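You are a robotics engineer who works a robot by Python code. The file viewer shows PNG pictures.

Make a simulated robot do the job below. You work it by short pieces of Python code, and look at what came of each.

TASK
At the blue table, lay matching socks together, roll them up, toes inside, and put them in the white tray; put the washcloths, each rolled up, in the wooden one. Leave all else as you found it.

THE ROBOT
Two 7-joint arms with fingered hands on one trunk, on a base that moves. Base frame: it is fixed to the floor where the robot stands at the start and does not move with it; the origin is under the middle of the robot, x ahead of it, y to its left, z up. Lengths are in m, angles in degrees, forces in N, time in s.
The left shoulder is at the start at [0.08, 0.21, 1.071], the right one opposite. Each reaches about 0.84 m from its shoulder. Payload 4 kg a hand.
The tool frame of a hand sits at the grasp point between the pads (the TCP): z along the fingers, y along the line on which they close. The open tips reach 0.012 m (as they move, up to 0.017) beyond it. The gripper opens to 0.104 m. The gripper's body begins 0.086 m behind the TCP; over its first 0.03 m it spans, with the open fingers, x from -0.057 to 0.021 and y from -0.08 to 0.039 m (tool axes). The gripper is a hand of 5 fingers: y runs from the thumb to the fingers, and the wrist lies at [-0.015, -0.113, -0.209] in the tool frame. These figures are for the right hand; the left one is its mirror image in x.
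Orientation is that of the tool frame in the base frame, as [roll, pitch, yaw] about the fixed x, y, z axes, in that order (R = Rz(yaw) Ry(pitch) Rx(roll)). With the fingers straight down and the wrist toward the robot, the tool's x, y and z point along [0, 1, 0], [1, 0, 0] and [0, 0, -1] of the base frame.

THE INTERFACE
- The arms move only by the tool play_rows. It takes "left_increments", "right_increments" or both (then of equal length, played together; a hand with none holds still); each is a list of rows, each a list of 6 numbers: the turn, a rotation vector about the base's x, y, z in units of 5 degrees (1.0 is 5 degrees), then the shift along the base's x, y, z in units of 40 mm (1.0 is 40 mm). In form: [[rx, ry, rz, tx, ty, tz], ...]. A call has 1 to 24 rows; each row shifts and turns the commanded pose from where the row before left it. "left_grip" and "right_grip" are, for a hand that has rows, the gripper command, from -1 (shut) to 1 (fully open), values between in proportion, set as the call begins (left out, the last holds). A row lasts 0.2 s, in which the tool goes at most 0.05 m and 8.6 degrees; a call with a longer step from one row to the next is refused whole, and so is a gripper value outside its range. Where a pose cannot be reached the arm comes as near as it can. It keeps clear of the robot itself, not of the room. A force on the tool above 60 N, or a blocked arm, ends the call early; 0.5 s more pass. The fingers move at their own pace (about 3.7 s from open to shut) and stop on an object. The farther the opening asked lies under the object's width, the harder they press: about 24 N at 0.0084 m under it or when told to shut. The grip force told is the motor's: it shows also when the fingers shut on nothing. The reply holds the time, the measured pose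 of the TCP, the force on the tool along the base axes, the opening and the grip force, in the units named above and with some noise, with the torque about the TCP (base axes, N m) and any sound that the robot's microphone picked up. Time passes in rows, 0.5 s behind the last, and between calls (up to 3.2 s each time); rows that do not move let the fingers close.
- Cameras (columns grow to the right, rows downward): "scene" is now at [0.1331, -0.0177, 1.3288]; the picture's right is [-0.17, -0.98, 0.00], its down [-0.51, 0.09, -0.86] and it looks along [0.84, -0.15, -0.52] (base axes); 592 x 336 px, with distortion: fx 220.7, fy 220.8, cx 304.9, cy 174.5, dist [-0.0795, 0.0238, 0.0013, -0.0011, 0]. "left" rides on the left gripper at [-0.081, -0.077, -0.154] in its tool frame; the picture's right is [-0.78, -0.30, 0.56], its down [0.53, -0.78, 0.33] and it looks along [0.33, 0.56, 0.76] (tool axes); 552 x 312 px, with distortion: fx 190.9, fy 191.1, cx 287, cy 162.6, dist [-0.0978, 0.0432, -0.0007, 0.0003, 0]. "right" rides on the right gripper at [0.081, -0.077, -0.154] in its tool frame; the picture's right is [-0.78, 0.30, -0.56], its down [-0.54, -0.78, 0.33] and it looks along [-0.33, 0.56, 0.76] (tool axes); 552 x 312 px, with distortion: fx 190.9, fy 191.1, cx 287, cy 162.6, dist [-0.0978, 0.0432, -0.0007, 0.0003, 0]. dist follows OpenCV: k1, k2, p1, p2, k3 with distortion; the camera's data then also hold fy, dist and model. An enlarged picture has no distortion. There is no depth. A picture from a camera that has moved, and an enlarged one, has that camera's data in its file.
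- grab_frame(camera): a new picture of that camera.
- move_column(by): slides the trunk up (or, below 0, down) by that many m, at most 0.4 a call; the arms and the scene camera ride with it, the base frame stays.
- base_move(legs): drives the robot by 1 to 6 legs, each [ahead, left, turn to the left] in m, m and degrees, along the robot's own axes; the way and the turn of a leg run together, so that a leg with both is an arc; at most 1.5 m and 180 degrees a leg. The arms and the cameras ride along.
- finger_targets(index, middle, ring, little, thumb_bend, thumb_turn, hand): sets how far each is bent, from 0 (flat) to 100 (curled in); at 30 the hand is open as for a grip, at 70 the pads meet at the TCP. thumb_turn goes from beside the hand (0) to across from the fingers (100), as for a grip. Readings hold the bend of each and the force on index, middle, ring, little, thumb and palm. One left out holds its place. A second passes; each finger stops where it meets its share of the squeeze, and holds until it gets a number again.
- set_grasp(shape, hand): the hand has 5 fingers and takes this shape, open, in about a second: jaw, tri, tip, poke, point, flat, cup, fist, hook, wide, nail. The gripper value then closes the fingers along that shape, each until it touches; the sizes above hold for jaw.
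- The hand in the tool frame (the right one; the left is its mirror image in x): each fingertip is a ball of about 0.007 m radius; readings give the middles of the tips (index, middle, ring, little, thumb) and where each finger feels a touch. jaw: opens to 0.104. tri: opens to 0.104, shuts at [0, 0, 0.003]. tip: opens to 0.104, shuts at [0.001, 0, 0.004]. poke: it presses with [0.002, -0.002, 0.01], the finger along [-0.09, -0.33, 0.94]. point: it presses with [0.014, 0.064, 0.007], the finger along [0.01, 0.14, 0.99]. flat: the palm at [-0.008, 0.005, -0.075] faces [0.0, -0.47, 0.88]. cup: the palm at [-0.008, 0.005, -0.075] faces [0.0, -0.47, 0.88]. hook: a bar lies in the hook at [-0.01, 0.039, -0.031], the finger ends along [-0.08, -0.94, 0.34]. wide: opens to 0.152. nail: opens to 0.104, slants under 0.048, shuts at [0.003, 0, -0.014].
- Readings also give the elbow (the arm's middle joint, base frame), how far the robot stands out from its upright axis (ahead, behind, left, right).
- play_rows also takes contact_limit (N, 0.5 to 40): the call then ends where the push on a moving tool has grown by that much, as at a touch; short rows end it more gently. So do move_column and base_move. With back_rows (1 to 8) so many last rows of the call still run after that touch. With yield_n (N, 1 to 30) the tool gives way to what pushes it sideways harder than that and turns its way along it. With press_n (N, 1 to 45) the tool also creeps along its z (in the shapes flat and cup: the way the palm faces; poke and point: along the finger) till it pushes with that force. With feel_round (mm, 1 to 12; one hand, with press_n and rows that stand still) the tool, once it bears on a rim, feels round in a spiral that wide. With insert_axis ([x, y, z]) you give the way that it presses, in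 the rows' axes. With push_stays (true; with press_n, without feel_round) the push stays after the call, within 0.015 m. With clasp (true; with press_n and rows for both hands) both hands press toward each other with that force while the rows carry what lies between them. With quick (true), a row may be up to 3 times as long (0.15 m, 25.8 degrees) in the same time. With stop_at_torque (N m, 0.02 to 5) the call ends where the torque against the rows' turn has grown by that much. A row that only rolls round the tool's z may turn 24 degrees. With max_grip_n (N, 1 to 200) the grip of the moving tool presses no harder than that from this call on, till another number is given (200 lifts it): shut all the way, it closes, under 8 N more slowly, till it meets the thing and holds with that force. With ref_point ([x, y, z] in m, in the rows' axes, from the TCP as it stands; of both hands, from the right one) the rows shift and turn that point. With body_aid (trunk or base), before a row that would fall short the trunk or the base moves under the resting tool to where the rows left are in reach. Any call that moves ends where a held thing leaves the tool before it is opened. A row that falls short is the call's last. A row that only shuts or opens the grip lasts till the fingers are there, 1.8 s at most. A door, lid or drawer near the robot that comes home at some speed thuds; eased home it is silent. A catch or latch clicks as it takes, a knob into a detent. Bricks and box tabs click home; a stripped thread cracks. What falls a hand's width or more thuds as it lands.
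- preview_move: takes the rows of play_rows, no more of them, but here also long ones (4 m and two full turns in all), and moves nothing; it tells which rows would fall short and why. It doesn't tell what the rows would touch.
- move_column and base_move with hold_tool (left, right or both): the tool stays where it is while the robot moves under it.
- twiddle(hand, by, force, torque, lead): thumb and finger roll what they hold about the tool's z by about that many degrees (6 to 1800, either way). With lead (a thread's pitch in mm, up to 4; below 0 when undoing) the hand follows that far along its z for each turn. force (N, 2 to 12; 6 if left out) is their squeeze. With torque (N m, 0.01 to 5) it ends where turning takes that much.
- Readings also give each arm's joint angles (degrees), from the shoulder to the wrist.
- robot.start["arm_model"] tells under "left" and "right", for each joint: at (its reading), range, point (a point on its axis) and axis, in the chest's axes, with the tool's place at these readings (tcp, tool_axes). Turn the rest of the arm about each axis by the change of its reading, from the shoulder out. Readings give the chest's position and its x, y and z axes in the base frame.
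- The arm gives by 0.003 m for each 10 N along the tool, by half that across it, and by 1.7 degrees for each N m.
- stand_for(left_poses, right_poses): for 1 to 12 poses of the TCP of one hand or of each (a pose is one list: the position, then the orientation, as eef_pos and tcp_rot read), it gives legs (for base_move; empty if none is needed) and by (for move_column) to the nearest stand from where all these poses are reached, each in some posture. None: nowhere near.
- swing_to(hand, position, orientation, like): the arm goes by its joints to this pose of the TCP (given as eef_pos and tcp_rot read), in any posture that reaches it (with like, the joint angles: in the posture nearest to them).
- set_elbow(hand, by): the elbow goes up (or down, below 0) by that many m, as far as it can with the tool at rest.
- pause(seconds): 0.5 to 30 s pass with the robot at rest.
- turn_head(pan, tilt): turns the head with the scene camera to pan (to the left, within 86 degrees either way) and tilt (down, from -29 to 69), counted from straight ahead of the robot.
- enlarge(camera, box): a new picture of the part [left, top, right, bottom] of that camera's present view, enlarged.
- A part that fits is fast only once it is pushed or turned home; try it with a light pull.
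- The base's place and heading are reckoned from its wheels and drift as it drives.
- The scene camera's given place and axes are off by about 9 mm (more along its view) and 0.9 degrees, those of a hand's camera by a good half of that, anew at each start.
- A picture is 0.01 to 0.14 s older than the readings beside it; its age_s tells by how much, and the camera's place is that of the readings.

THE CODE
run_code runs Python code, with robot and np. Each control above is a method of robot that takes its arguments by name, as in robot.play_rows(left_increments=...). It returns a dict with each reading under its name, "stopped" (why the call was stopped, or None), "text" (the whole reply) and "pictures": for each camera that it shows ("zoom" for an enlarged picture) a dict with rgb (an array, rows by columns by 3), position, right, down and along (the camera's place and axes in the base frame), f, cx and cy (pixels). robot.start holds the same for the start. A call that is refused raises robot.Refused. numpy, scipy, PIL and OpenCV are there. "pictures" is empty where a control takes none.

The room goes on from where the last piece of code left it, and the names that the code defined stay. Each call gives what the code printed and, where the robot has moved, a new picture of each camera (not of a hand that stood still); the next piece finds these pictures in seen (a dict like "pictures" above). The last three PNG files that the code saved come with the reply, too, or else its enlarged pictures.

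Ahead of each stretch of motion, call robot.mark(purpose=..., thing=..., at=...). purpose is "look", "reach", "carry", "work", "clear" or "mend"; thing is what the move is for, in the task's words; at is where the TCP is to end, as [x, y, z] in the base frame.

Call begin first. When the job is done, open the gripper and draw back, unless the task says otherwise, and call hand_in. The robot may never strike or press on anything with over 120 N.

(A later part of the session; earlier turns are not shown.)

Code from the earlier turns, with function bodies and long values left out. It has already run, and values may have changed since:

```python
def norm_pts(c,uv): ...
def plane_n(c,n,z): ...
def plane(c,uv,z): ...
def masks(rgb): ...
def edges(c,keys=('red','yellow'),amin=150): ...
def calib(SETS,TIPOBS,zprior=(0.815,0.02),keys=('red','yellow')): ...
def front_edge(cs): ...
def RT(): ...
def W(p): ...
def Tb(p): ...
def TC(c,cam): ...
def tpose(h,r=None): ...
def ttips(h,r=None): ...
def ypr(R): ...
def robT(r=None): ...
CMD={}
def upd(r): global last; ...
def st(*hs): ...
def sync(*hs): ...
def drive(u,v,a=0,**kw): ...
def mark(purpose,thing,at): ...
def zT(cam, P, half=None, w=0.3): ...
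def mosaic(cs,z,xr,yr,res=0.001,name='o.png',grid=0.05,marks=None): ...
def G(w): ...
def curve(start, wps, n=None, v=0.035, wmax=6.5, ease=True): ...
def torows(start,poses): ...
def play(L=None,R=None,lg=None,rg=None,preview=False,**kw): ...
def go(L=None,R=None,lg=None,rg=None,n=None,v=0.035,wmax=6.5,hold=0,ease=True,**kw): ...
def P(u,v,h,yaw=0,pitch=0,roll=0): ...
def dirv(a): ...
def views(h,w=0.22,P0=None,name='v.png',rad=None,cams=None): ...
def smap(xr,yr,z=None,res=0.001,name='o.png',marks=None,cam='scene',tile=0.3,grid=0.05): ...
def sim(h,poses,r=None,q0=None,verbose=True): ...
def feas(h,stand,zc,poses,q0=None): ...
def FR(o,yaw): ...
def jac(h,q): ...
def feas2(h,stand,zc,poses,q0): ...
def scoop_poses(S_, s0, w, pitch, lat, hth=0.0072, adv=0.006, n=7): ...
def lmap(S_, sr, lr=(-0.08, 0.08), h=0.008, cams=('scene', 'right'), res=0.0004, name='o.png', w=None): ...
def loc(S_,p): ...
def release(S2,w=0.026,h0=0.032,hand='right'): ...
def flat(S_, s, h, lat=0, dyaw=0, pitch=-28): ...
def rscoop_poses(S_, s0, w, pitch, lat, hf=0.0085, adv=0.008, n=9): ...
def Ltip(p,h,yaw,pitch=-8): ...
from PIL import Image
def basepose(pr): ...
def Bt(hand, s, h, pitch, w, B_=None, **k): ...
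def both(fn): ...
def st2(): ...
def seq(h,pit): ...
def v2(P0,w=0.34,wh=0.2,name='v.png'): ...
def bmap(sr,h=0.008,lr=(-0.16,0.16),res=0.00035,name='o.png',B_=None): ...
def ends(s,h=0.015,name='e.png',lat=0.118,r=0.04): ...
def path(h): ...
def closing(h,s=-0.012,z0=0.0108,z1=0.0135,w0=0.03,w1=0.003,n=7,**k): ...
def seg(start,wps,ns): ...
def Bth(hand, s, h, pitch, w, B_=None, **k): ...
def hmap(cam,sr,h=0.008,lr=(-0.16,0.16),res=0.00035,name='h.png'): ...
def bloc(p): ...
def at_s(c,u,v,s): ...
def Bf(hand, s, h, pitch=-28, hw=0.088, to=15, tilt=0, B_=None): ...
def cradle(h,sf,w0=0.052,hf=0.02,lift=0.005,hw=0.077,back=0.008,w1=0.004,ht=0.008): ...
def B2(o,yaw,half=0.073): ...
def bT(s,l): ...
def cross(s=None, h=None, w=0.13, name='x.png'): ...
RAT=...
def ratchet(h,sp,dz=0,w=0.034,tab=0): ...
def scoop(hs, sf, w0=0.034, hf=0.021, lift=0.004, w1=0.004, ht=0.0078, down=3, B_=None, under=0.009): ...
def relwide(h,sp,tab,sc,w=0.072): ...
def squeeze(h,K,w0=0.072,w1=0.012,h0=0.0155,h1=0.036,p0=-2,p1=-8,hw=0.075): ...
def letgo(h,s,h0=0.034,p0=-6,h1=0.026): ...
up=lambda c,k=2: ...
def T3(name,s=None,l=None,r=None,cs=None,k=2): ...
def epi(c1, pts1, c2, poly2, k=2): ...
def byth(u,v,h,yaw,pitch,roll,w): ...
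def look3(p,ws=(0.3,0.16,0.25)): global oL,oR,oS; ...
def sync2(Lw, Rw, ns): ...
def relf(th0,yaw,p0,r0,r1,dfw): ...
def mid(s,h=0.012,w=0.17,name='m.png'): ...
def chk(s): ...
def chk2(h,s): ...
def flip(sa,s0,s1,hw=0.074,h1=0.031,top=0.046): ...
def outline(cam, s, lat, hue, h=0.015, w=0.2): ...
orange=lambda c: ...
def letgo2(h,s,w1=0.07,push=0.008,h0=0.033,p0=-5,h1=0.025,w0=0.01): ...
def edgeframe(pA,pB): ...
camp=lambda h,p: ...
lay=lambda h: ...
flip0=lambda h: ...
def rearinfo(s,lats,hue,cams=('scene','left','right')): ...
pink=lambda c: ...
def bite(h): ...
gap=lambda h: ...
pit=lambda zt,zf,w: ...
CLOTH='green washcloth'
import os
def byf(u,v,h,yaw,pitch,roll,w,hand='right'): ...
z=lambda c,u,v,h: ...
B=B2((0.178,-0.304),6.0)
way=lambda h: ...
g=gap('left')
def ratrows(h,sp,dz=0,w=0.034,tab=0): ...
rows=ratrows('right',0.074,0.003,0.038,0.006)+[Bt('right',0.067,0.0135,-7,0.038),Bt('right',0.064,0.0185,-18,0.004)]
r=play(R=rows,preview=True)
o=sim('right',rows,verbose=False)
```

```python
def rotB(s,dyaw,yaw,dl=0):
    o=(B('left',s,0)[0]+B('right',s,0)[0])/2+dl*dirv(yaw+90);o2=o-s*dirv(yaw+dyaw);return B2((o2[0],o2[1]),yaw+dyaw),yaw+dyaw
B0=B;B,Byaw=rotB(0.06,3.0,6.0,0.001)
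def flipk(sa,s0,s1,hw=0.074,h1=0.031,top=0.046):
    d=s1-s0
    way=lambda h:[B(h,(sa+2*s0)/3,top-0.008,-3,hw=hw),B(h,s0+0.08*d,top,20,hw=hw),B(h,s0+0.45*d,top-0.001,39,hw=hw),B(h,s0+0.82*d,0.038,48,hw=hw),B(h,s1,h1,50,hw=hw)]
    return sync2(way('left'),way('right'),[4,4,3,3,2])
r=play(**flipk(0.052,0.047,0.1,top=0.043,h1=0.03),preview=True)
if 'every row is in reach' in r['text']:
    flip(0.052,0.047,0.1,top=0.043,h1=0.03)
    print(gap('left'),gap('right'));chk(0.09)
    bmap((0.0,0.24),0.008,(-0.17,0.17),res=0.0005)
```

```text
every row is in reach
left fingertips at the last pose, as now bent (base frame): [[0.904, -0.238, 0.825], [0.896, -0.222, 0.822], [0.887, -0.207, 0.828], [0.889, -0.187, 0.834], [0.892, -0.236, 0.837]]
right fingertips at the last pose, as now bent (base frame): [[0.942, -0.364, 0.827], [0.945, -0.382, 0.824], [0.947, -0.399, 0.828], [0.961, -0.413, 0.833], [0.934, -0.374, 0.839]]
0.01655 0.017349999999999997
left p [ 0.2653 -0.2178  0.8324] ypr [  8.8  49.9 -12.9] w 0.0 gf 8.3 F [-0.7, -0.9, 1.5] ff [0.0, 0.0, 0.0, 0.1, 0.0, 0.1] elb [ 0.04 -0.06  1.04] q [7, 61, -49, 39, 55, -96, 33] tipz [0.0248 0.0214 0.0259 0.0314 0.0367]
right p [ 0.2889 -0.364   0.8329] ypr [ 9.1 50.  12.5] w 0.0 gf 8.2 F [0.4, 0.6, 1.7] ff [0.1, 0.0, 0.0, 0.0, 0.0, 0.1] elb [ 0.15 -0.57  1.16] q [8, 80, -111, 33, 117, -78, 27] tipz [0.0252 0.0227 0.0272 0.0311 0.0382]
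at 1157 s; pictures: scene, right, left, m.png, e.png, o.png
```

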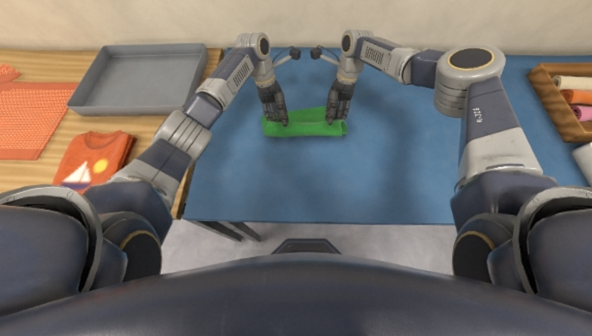

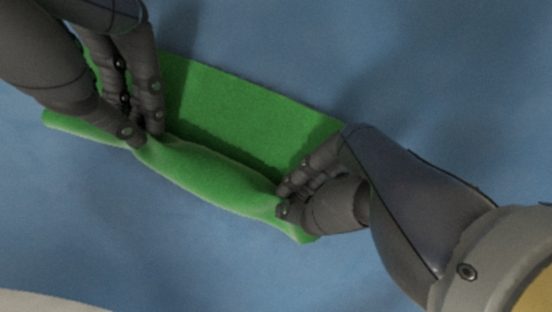

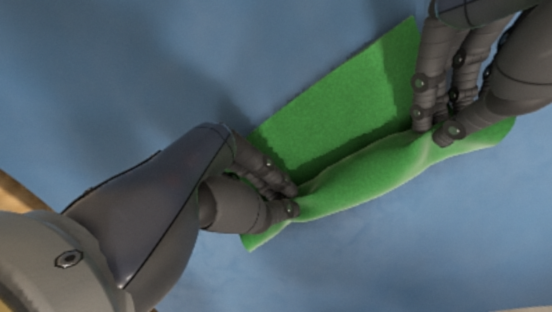

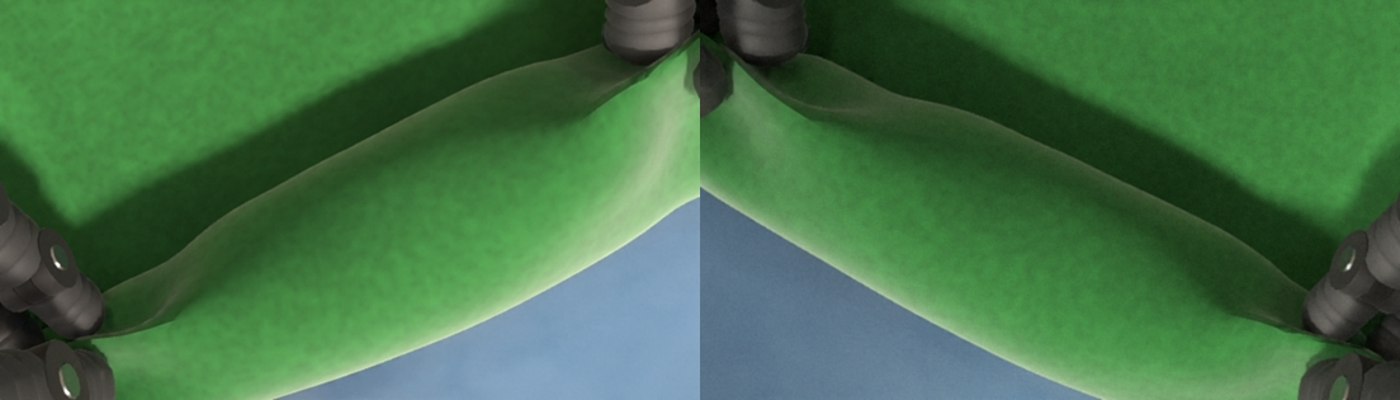

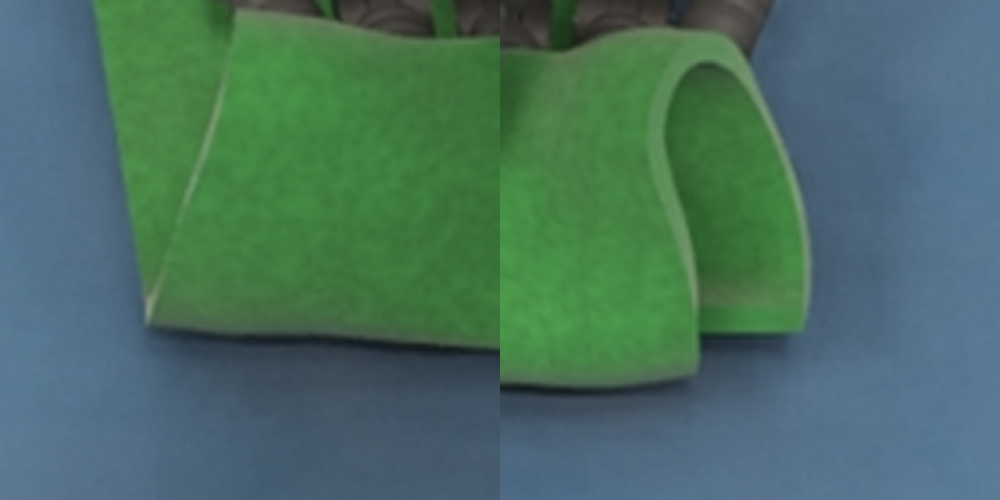

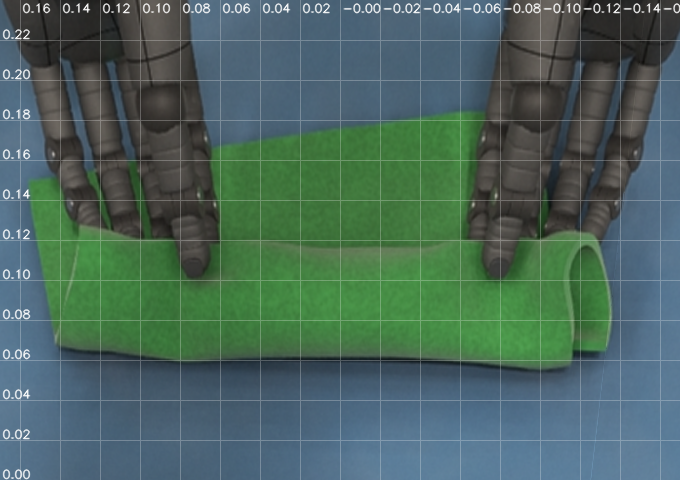

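```python
mark('work',CLOTH,B('left',0.065,0.04)[0])
ratchet('left',0.1,dz=0.002,tab=0.008,w=0.037)
chk2('left',0.08)
```

```text
left p [ 0.2264 -0.2252  0.8451] ypr [-1.  -9.2 -5.5] w 0.0358 gf 0.1 F [-0.2, -1.3, -0.2] ff [0.0, 0.1, 0.0, 0.1, 0.1, 0.1] elb [-0.15 -0.03  0.92] q [49, 22, -80, 106, 3, -66, 34] tipz [0.0442 0.0418 0.0446 0.0552 0.0353]
right p [ 0.2884 -0.3643  0.8331] ypr [ 9.  49.9 12.5] w 0.0 gf 8.5 F [-0.1, -0.5, 1.9] ff [0.0, 0.0, 0.0, 0.0, 0.0, 0.1] elb [ 0.14 -0.57  1.16] q [7, 80, -111, 32, 117, -78, 27] tipz [0.0254 0.0229 0.0274 0.0313 0.0383]
at 1159 s; pictures: scene, left, o.png, h.png, x.png
```

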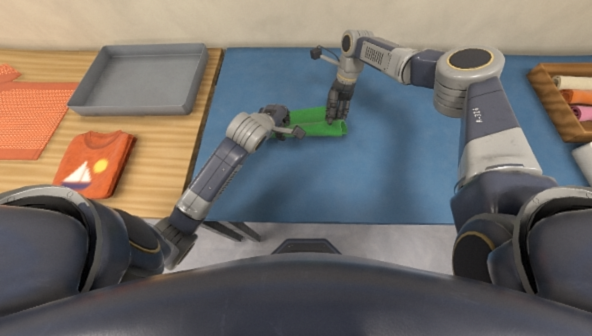

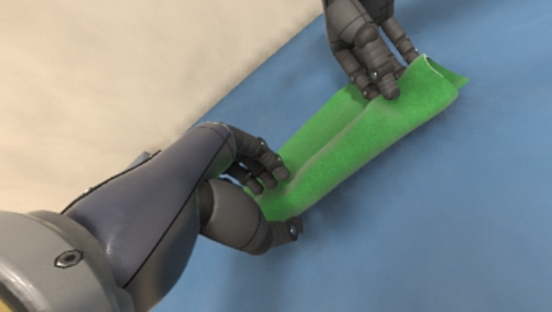

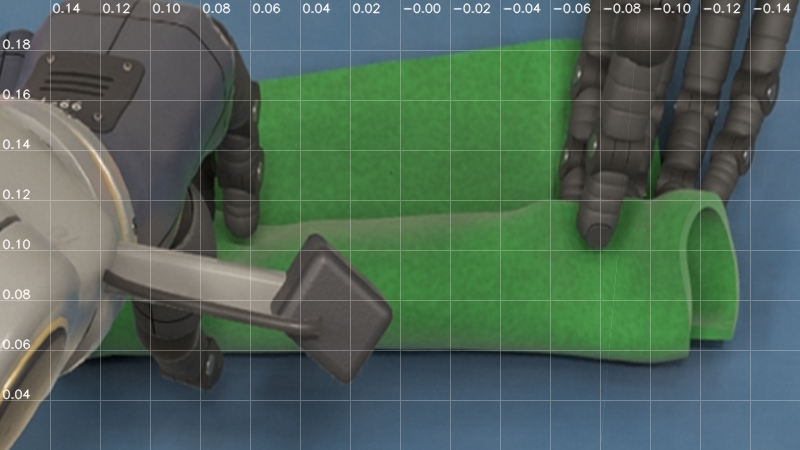

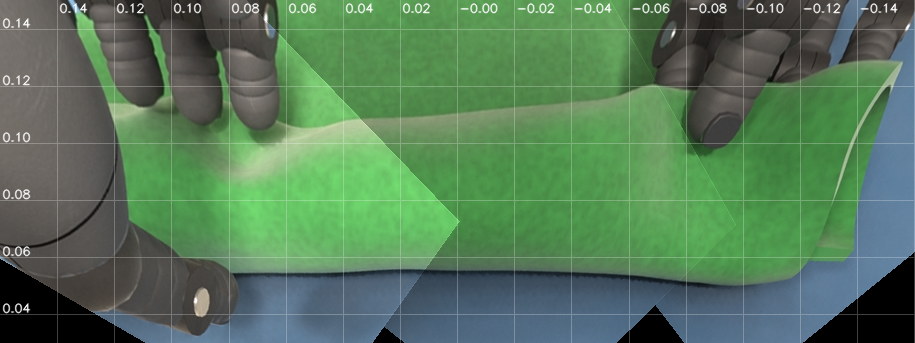

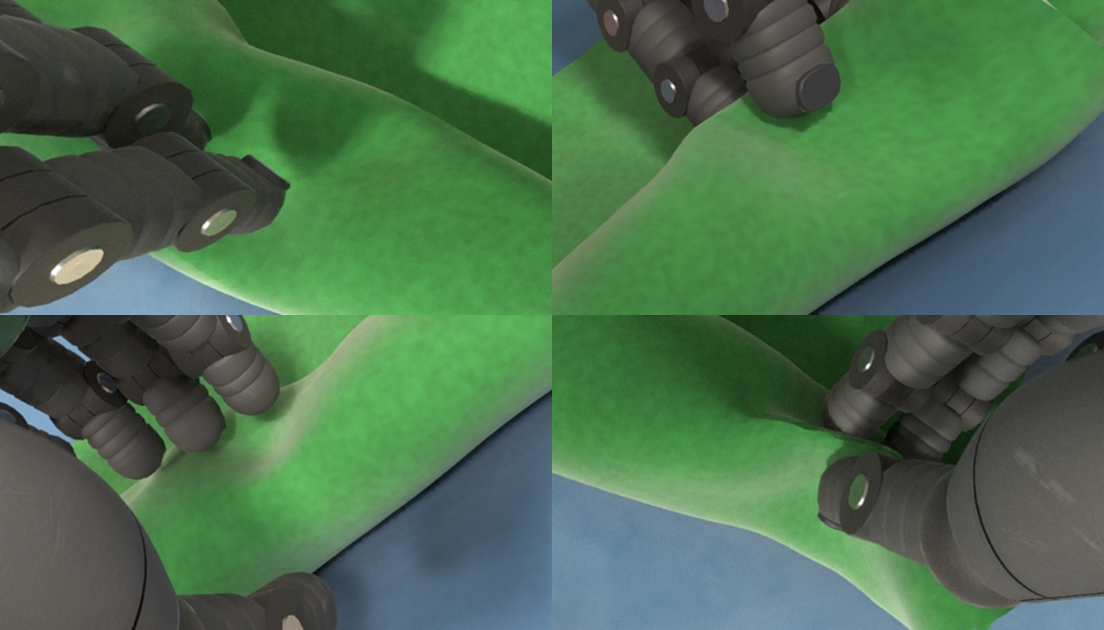

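```python
scoop(['left'],{'left':0.0925},w0=0.037,hf=0.0138,lift=0.005,under=0.006,ht=0.0074)
st('left');g=gap('left');print(g);cross(0.08,0.018,w=0.14,name='x0.png')
if g>0.0165:
    mark('work',CLOTH,B('right',0.065,0.04)[0])
    ratchet('right',0.1,dz=0.003,tab=0.008,w=0.037)
    st2();hmap('right',(0.02,0.14),0.012);cross(0.078,0.018,w=0.14)
```

```text
left p [ 0.2458 -0.2219  0.8219] ypr [ -1.6 -18.1  -4. ] w 0.0 gf 8.3 F [0.5, -1.1, 0.9] ff [0.0, 0.1, 0.0, 0.0, 0.0, 0.1] elb [-0.19 -0.06  0.91] q [60, 14, -89, 101, -7, -49, 30] tipz [0.0185 0.0157 0.0184 0.0289 0.0107]
0.0201
left p [ 0.2451 -0.2222  0.8217] ypr [ -1.6 -18.1  -4. ] w 0.0 gf 7.6 F [0.7, -0.4, 0.9] ff [0.0, 0.1, 0.1, 0.1, 0.0, 0.1] elb [-0.19 -0.06  0.91] q [60, 14, -89, 101, -7, -50, 30] tipz [0.0183 0.0155 0.0182 0.0287 0.0105]
right p [ 0.2482 -0.3694  0.8462] ypr [18.8 -8.8  5.5] w 0.0351 gf 0.1 F [-0.2, -0.1, 1.7] ff [0.0, 0.0, 0.0, 0.1, 0.0, 0.0] elb [ 0.1  -0.71  1.18] q [36, 84, -123, 105, 18, -47, 99] tipz [0.0448 0.043  0.0461 0.0573 0.0377]
at 1165 s; pictures: scene, right, left, x0.png, h.png, x.png
```

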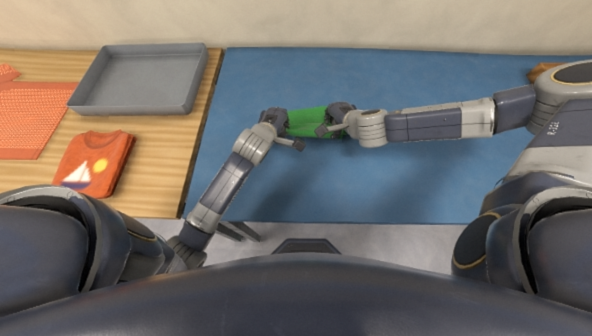

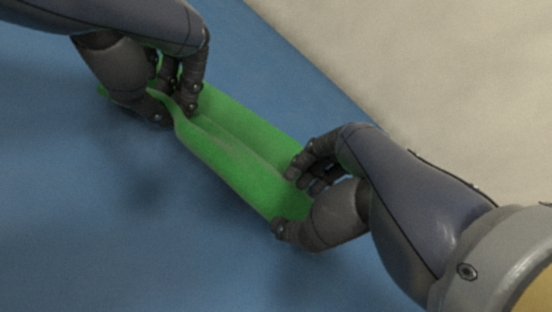

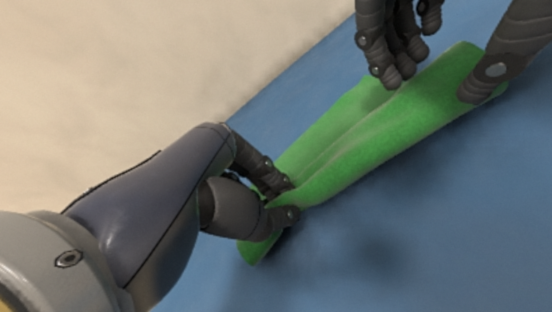

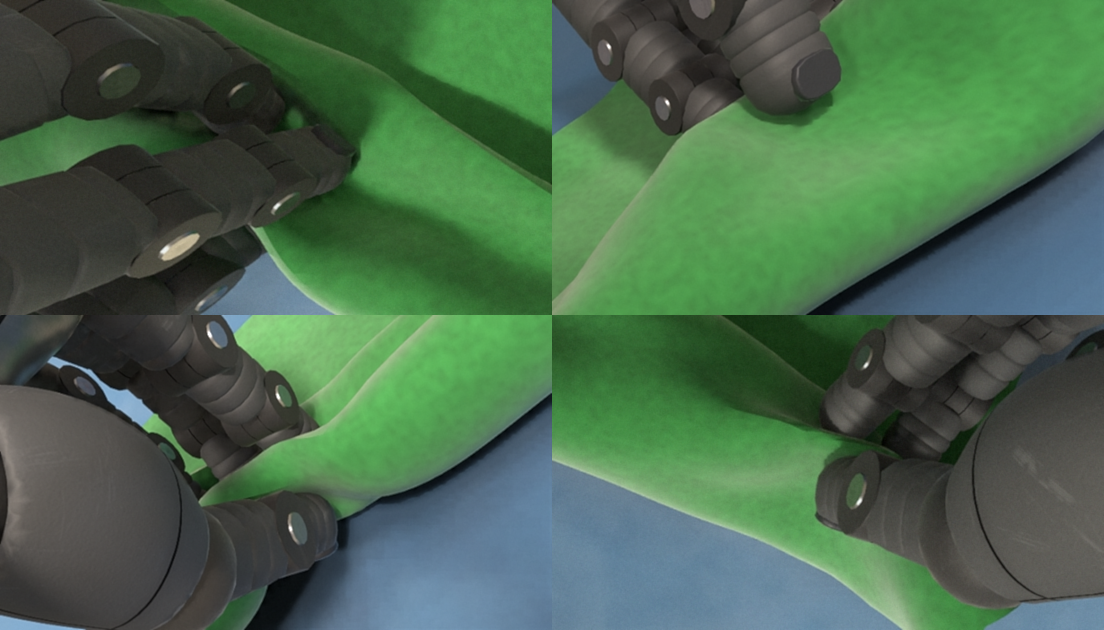

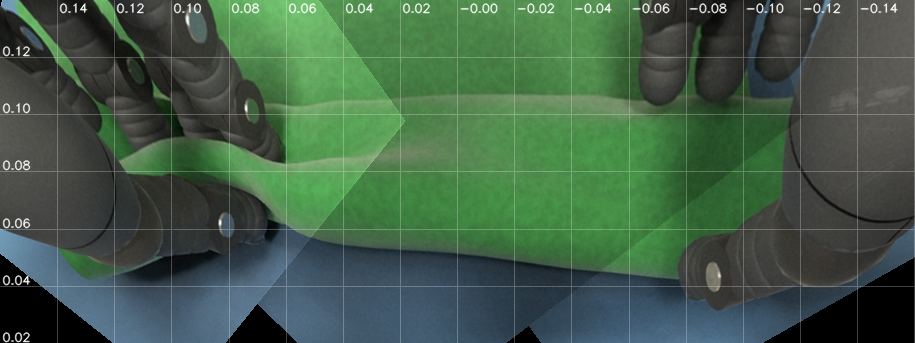

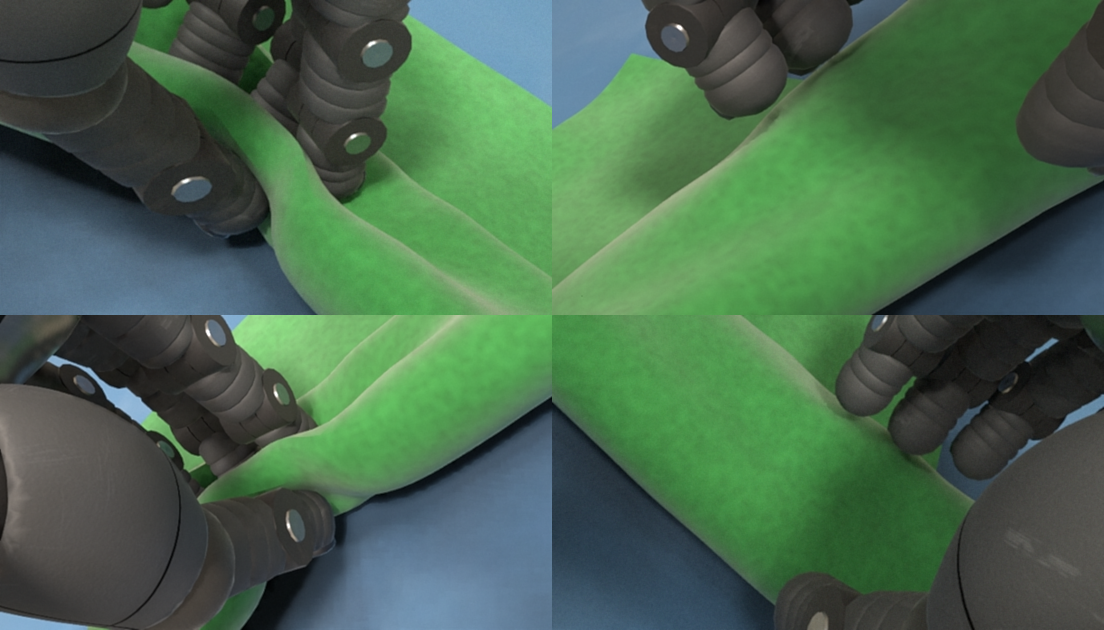

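```python
scoop(['right'],{'right':0.0815},w0=0.036,hf=0.0132,lift=0.005,under=0.006,ht=0.0081)
st2();print(gap('left'),gap('right'));cross(0.075,0.018,w=0.14,name='x0.png');hmap('left',(0.02,0.16),0.012)
```

```text
left p [ 0.245  -0.2222  0.8218] ypr [ -1.6 -18.1  -4. ] w 0.0 gf 7.8 F [0.7, -0.8, 0.8] ff [0.1, 0.1, 0.1, 0.1, 0.1, 0.0] elb [-0.19 -0.06  0.91] q [60, 14, -89, 101, -7, -49, 30] tipz [0.0184 0.0156 0.0183 0.0288 0.0106]
right p [ 0.2569 -0.3684  0.8223] ypr [ 19.5 -18.1   3.6] w 0.0 gf 3.6 F [-0.8, 1.1, 1.4] ff [0.1, 0.0, 0.0, 0.1, 0.0, 0.0] elb [ 0.09 -0.72  1.12] q [39, 73, -126, 102, -5, -50, 105] tipz [0.019  0.0166 0.0195 0.0289 0.0117]
0.0201 0.0219
at 1169 s; pictures: scene, right, x0.png, h.png
```

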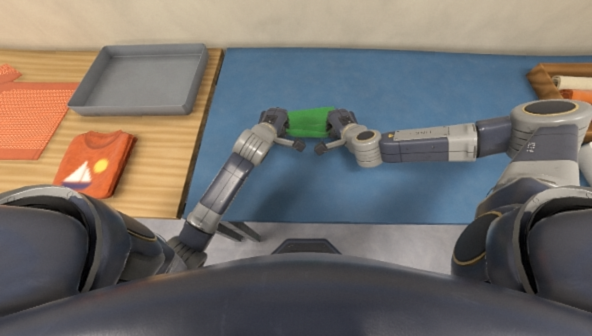

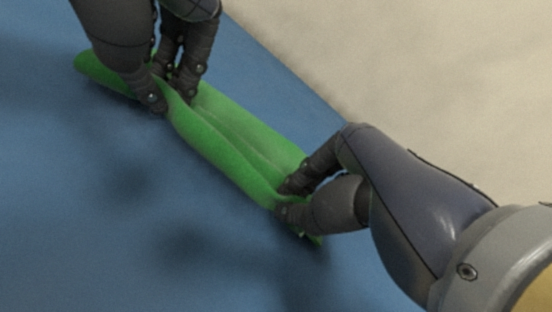

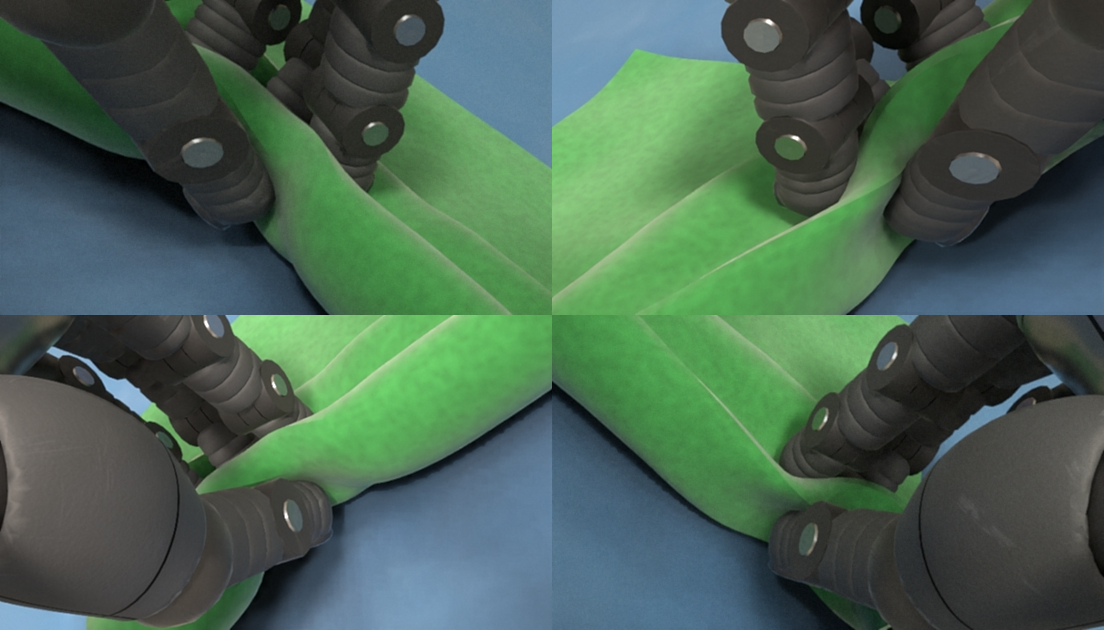

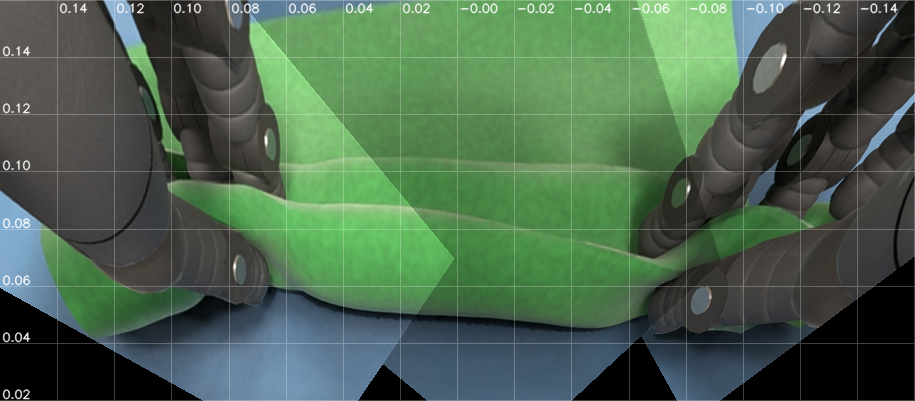

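```python
flip(0.072,0.053,0.106,top=0.043,h1=0.031)
print(gap('left'),gap('right'));chk(0.09)
bmap((0.0,0.22),0.008,(-0.17,0.17),res=0.0005)
```

```text
0.01935 0.018949999999999998
left p [ 0.2717 -0.2173  0.8335] ypr [  8.7  49.6 -12.9] w 0.0 gf 7.9 F [-0.8, -0.4, 0.8] ff [0.1, 0.0, 0.0, 0.0, 0.1, 0.1] elb [ 0.05 -0.06  1.04] q [6, 62, -48, 37, 55, -95, 32] tipz [0.026  0.024  0.0279 0.0322 0.04  ]
right p [ 0.2946 -0.3631  0.8336] ypr [ 9.2 49.9 12.6] w 0.0 gf 8.1 F [-0.6, -0.4, 1.7] ff [0.0, 0.0, 0.1, 0.0, 0.1, 0.0] elb [ 0.15 -0.57  1.15] q [6, 80, -111, 30, 117, -79, 26] tipz [0.0261 0.0229 0.0262 0.031  0.0393]
at 1173 s; pictures: scene, right, left, m.png, e.png, o.png
```

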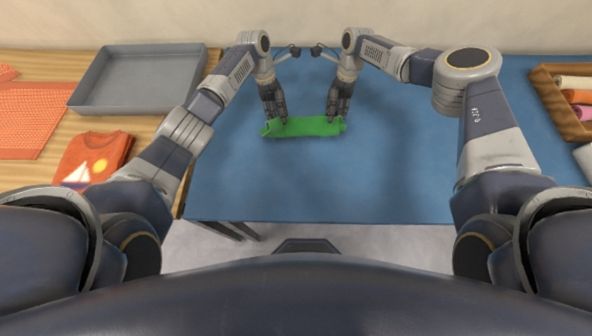

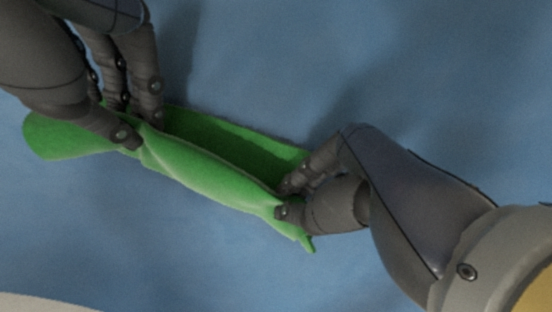

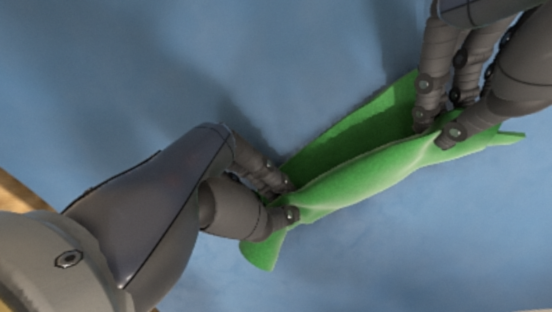

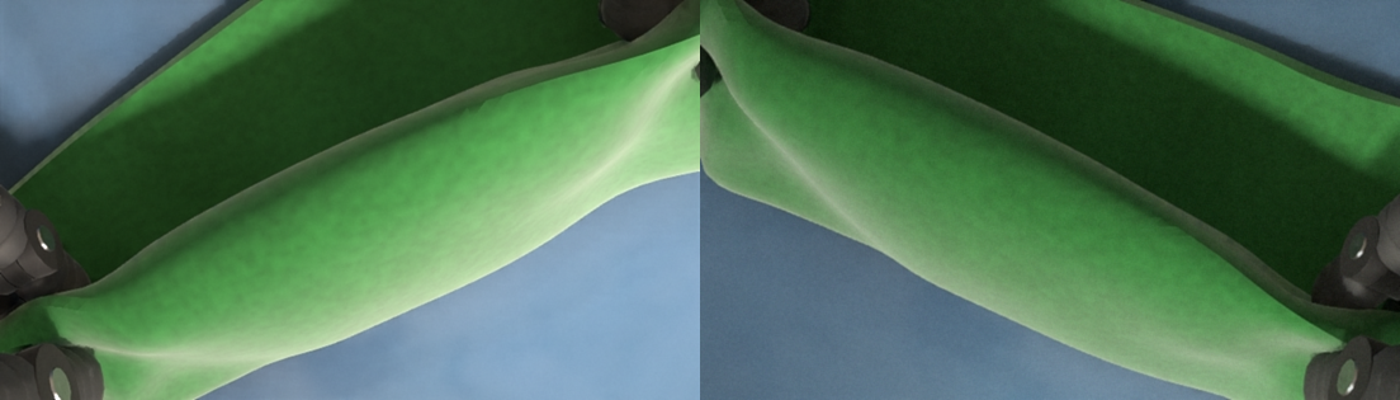

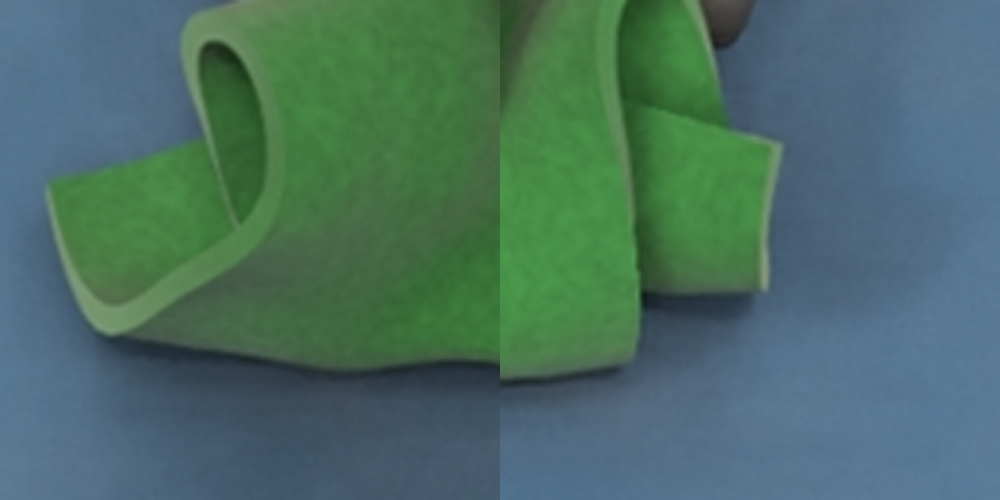

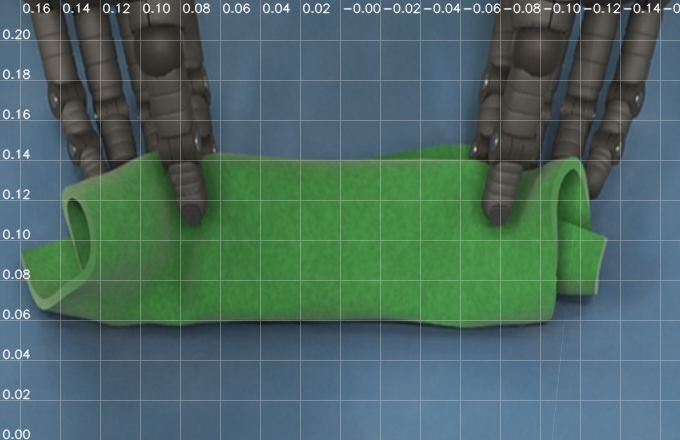

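```python
cross(0.105,0.026,w=0.15)
hmap('left',(0.03,0.17),0.004,name='h0.png');hmap('right',(0.03,0.17),0.004,name='h1.png')
Image.fromarray(np.vstack([np.array(Image.open(f))[...,:3] for f in ('h0.png','h1.png')])).save('h.png');os.remove('h0.png');os.remove('h1.png')
for h in ('left','right'): print([np.round(bloc(t),4) for t in ttips(h)])
```

```text
[array([0.1067, 0.0655, 0.026 ]), array([0.1043, 0.0832, 0.024 ]), array([0.1017, 0.1005, 0.0279]), array([0.1088, 0.1174, 0.0322]), array([0.0932, 0.0722, 0.04  ])]
[array([ 0.1059, -0.0662,  0.0261]), array([ 0.1049, -0.084 ,  0.0229]), array([ 0.1006, -0.1016,  0.0262]), array([ 0.1084, -0.1191,  0.031 ]), array([ 0.0935, -0.0744,  0.0393])]
at 1173 s; pictures: x.png, h.png
```

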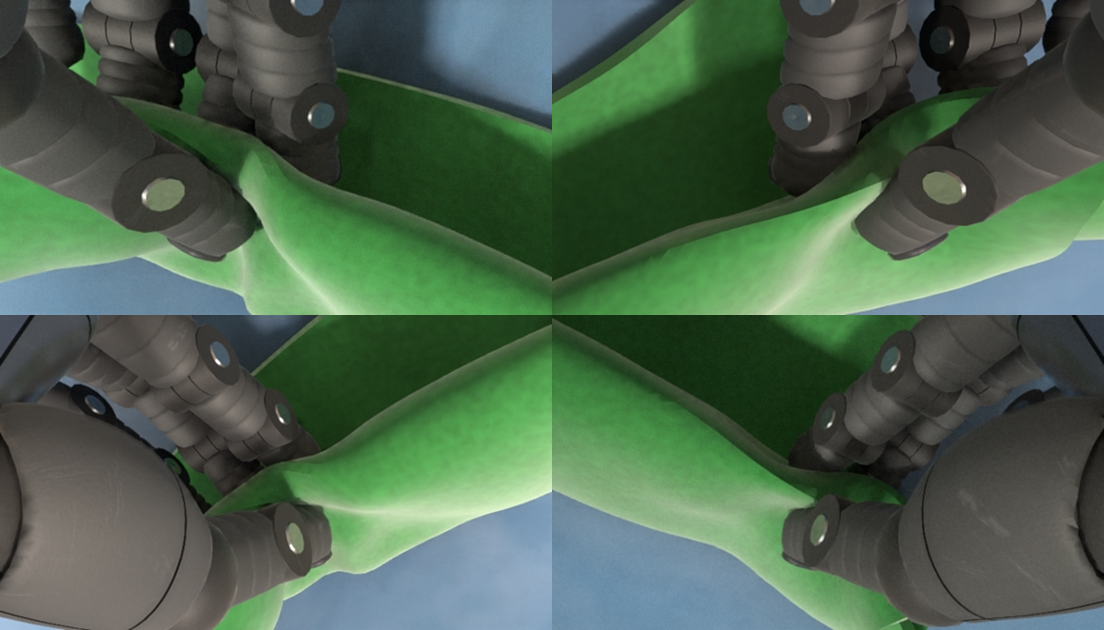

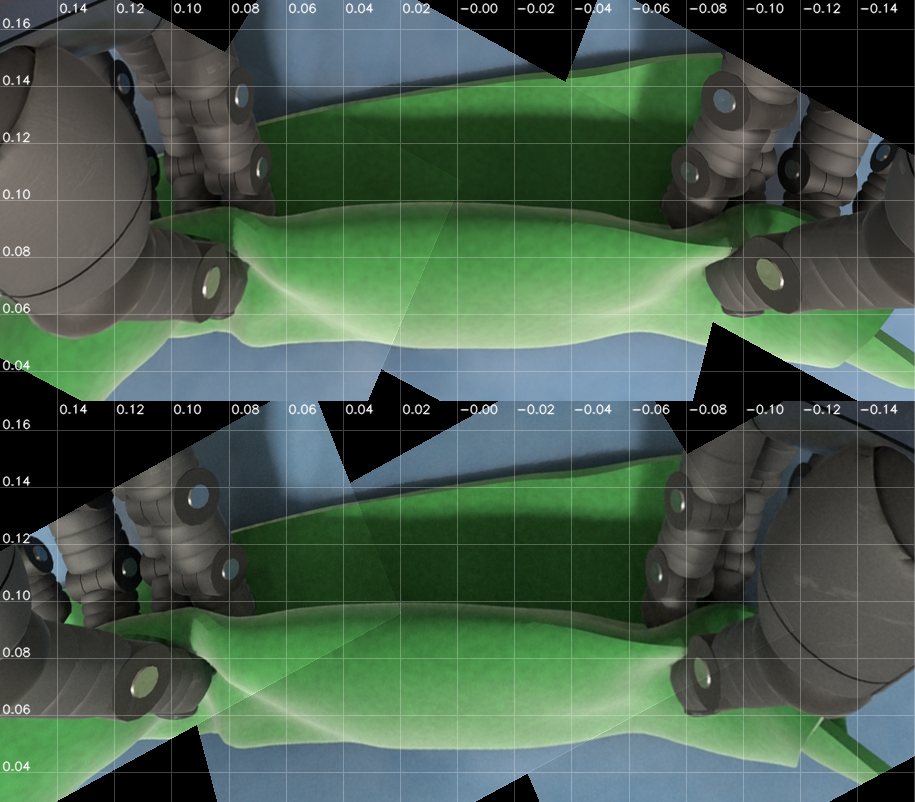

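```python
mark('work',CLOTH,B('left',0.07,0.04)[0])
ratchet('left',0.108,dz=0.004,tab=0.014,w=0.038)
chk2('left',0.085)
```

```text
left p [ 0.234  -0.2242  0.8452] ypr [-1.1 -8.9 -5.7] w 0.0378 gf 0.0 F [1.2, -2.0, 1.2] ff [0.0, 0.1, 0.0, 0.0, 0.0, 0.0] elb [-0.15 -0.03  0.92] q [46, 24, -78, 104, 5, -66, 34] tipz [0.0443 0.0418 0.0439 0.0554 0.0361]
right p [ 0.295  -0.3635  0.8336] ypr [ 9.1 49.8 12.6] w 0.0 gf 7.8 F [-0.6, 0.6, 2.2] ff [0.0, 0.1, 0.1, 0.0, 0.0, 0.0] elb [ 0.15 -0.57  1.15] q [6, 80, -111, 30, 117, -79, 26] tipz [0.0261 0.0229 0.0262 0.0311 0.0393]
at 1175 s; pictures: scene, left, o.png, h.png, x.png
```

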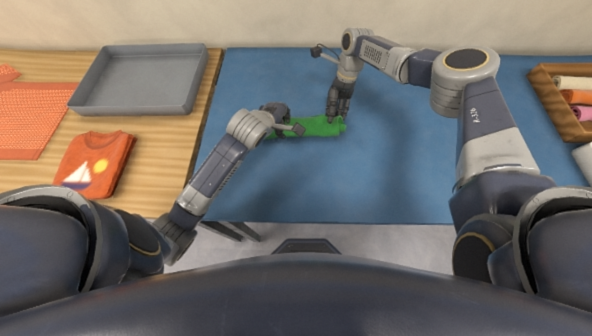

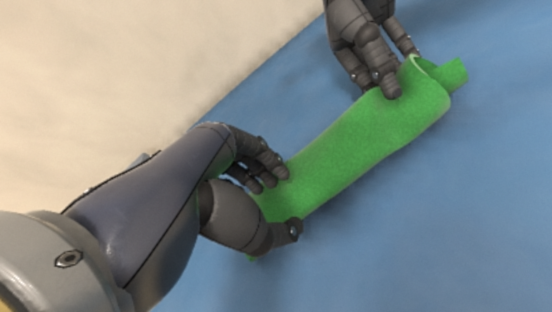

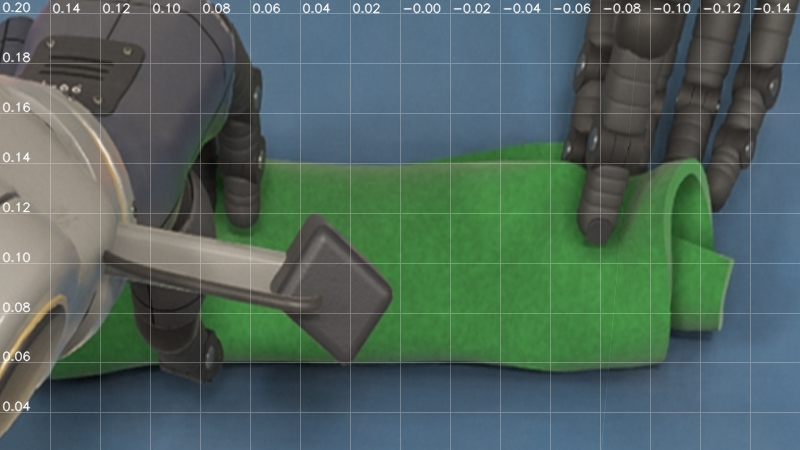

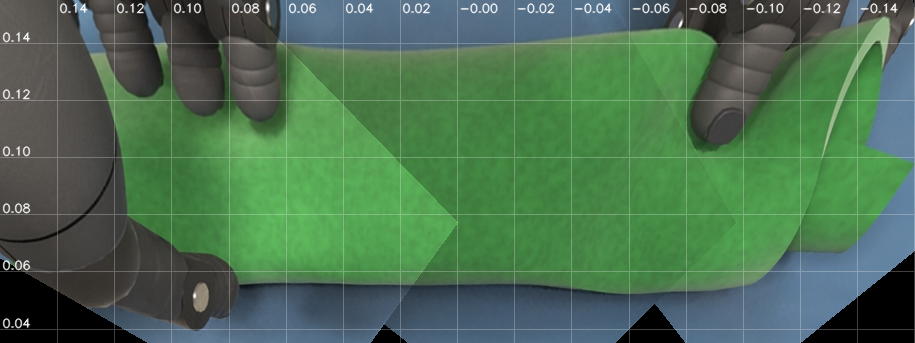

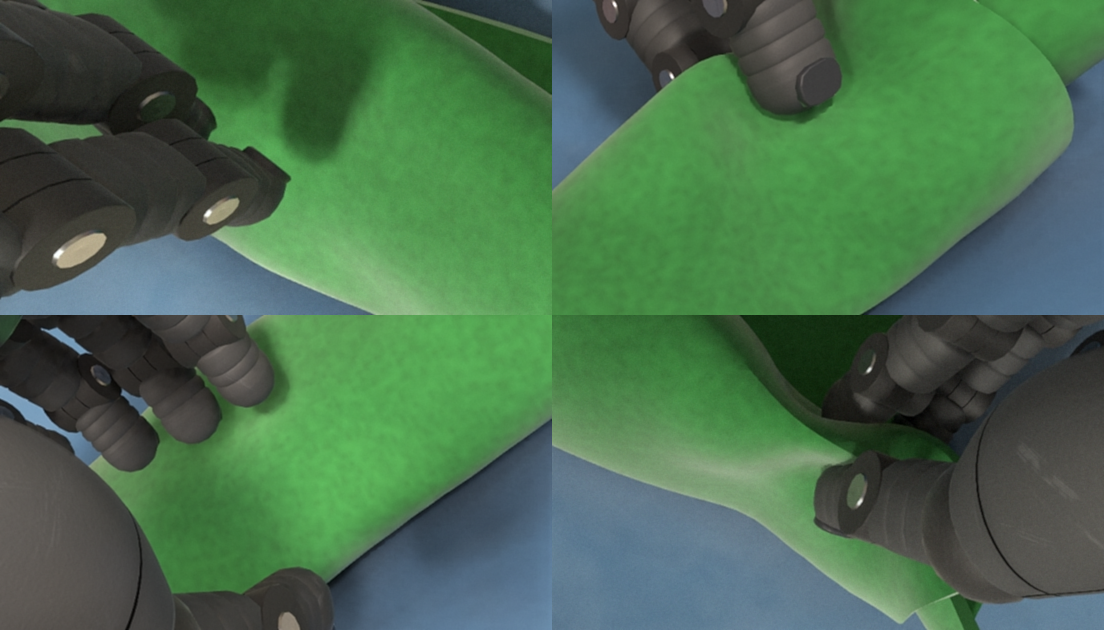

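```python
mark('reach','green washcloth roll',B('right',0.089,0.047)[0])
Rw=relwide('right',0.106,0.018,0.089,0.082)
Lw=curve(CMD['left'],[B('left',0.08,0.052,-6,hw=0.078),B('left',0.089,0.048,-4,hw=0.081)],len(Rw))
r=play(L=Lw,R=Rw,preview=True)
if 'every row is in reach' in r['text']:
    play(L=Lw,R=Rw,lg=G(0.082),rg=G(0.082))
    st2();bmap((0.01,0.19),0.008,(-0.17,0.17),res=0.0004);cross(0.088,0.018,w=0.18)
    green=lambda c:(c[:,1]>c[:,2]+15)&(c[:,1]>c[:,0]+5)
    for lat in (0.035,-0.035):
        for cm in ('left','right'):
            print(lat,cm,[(round((x-a)/(b-h),2),round(x,4),ok) for a,b,x,h,ok in outline(cm,0.088,lat,green)])
    hmap('right',(0.02,0.17),0.012)
```

```text
every row is in reach
left fingertips at the last pose, as now bent (base frame): [[0.915, -0.23, 0.849], [0.912, -0.214, 0.847], [0.91, -0.196, 0.849], [0.909, -0.18, 0.859], [0.861, -0.231, 0.845]]
right fingertips at the last pose, as now bent (base frame): [[0.934, -0.365, 0.846], [0.944, -0.38, 0.845], [0.946, -0.398, 0.846], [0.955, -0.412, 0.857], [0.921, -0.38, 0.844]]
left p [ 0.2537 -0.2129  0.8495] ypr [-1.  -3.8 -6.4] w 0.0812 gf 0.0 F [-0.2, -1.8, 1.0] ff [0.0, 0.1, 0.0, 0.0, 0.0, 0.0] elb [-0.1  -0.01  0.94] q [39, 32, -71, 99, 15, -70, 34] tipz [0.0472 0.0455 0.0471 0.0605 0.0415]
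right p [ 0.2772 -0.3651  0.8498] ypr [18.8 -4.   6.2] w 0.082 gf 0.0 F [-1.1, 0.0, 2.4] ff [0.1, 0.1, 0.0, 0.1, 0.0, 0.0] elb [ 0.11 -0.69  1.21] q [31, 89, -123, 97, 34, -39, 93] tipz [0.0476 0.0459 0.0478 0.0618 0.0417]
0.035 left [(np.float64(0.38), np.float64(0.0636), True), (np.float64(0.8), np.float64(0.1395), True)]
0.035 right [(np.float64(0.4), np.float64(0.063), True), (np.float64(0.81), np.float64(0.1401), True)]
-0.035 left [(np.float64(0.43), np.float64(0.0729), True), (np.float64(0.89), np.float64(0.1575), True)]
-0.035 right [(np.float64(0.45), np.float64(0.0726), True), (np.float64(0.9), np.float64(0.1578), True)]
at 1178 s; pictures: scene, right, left, o.png, x.png, h.png
```

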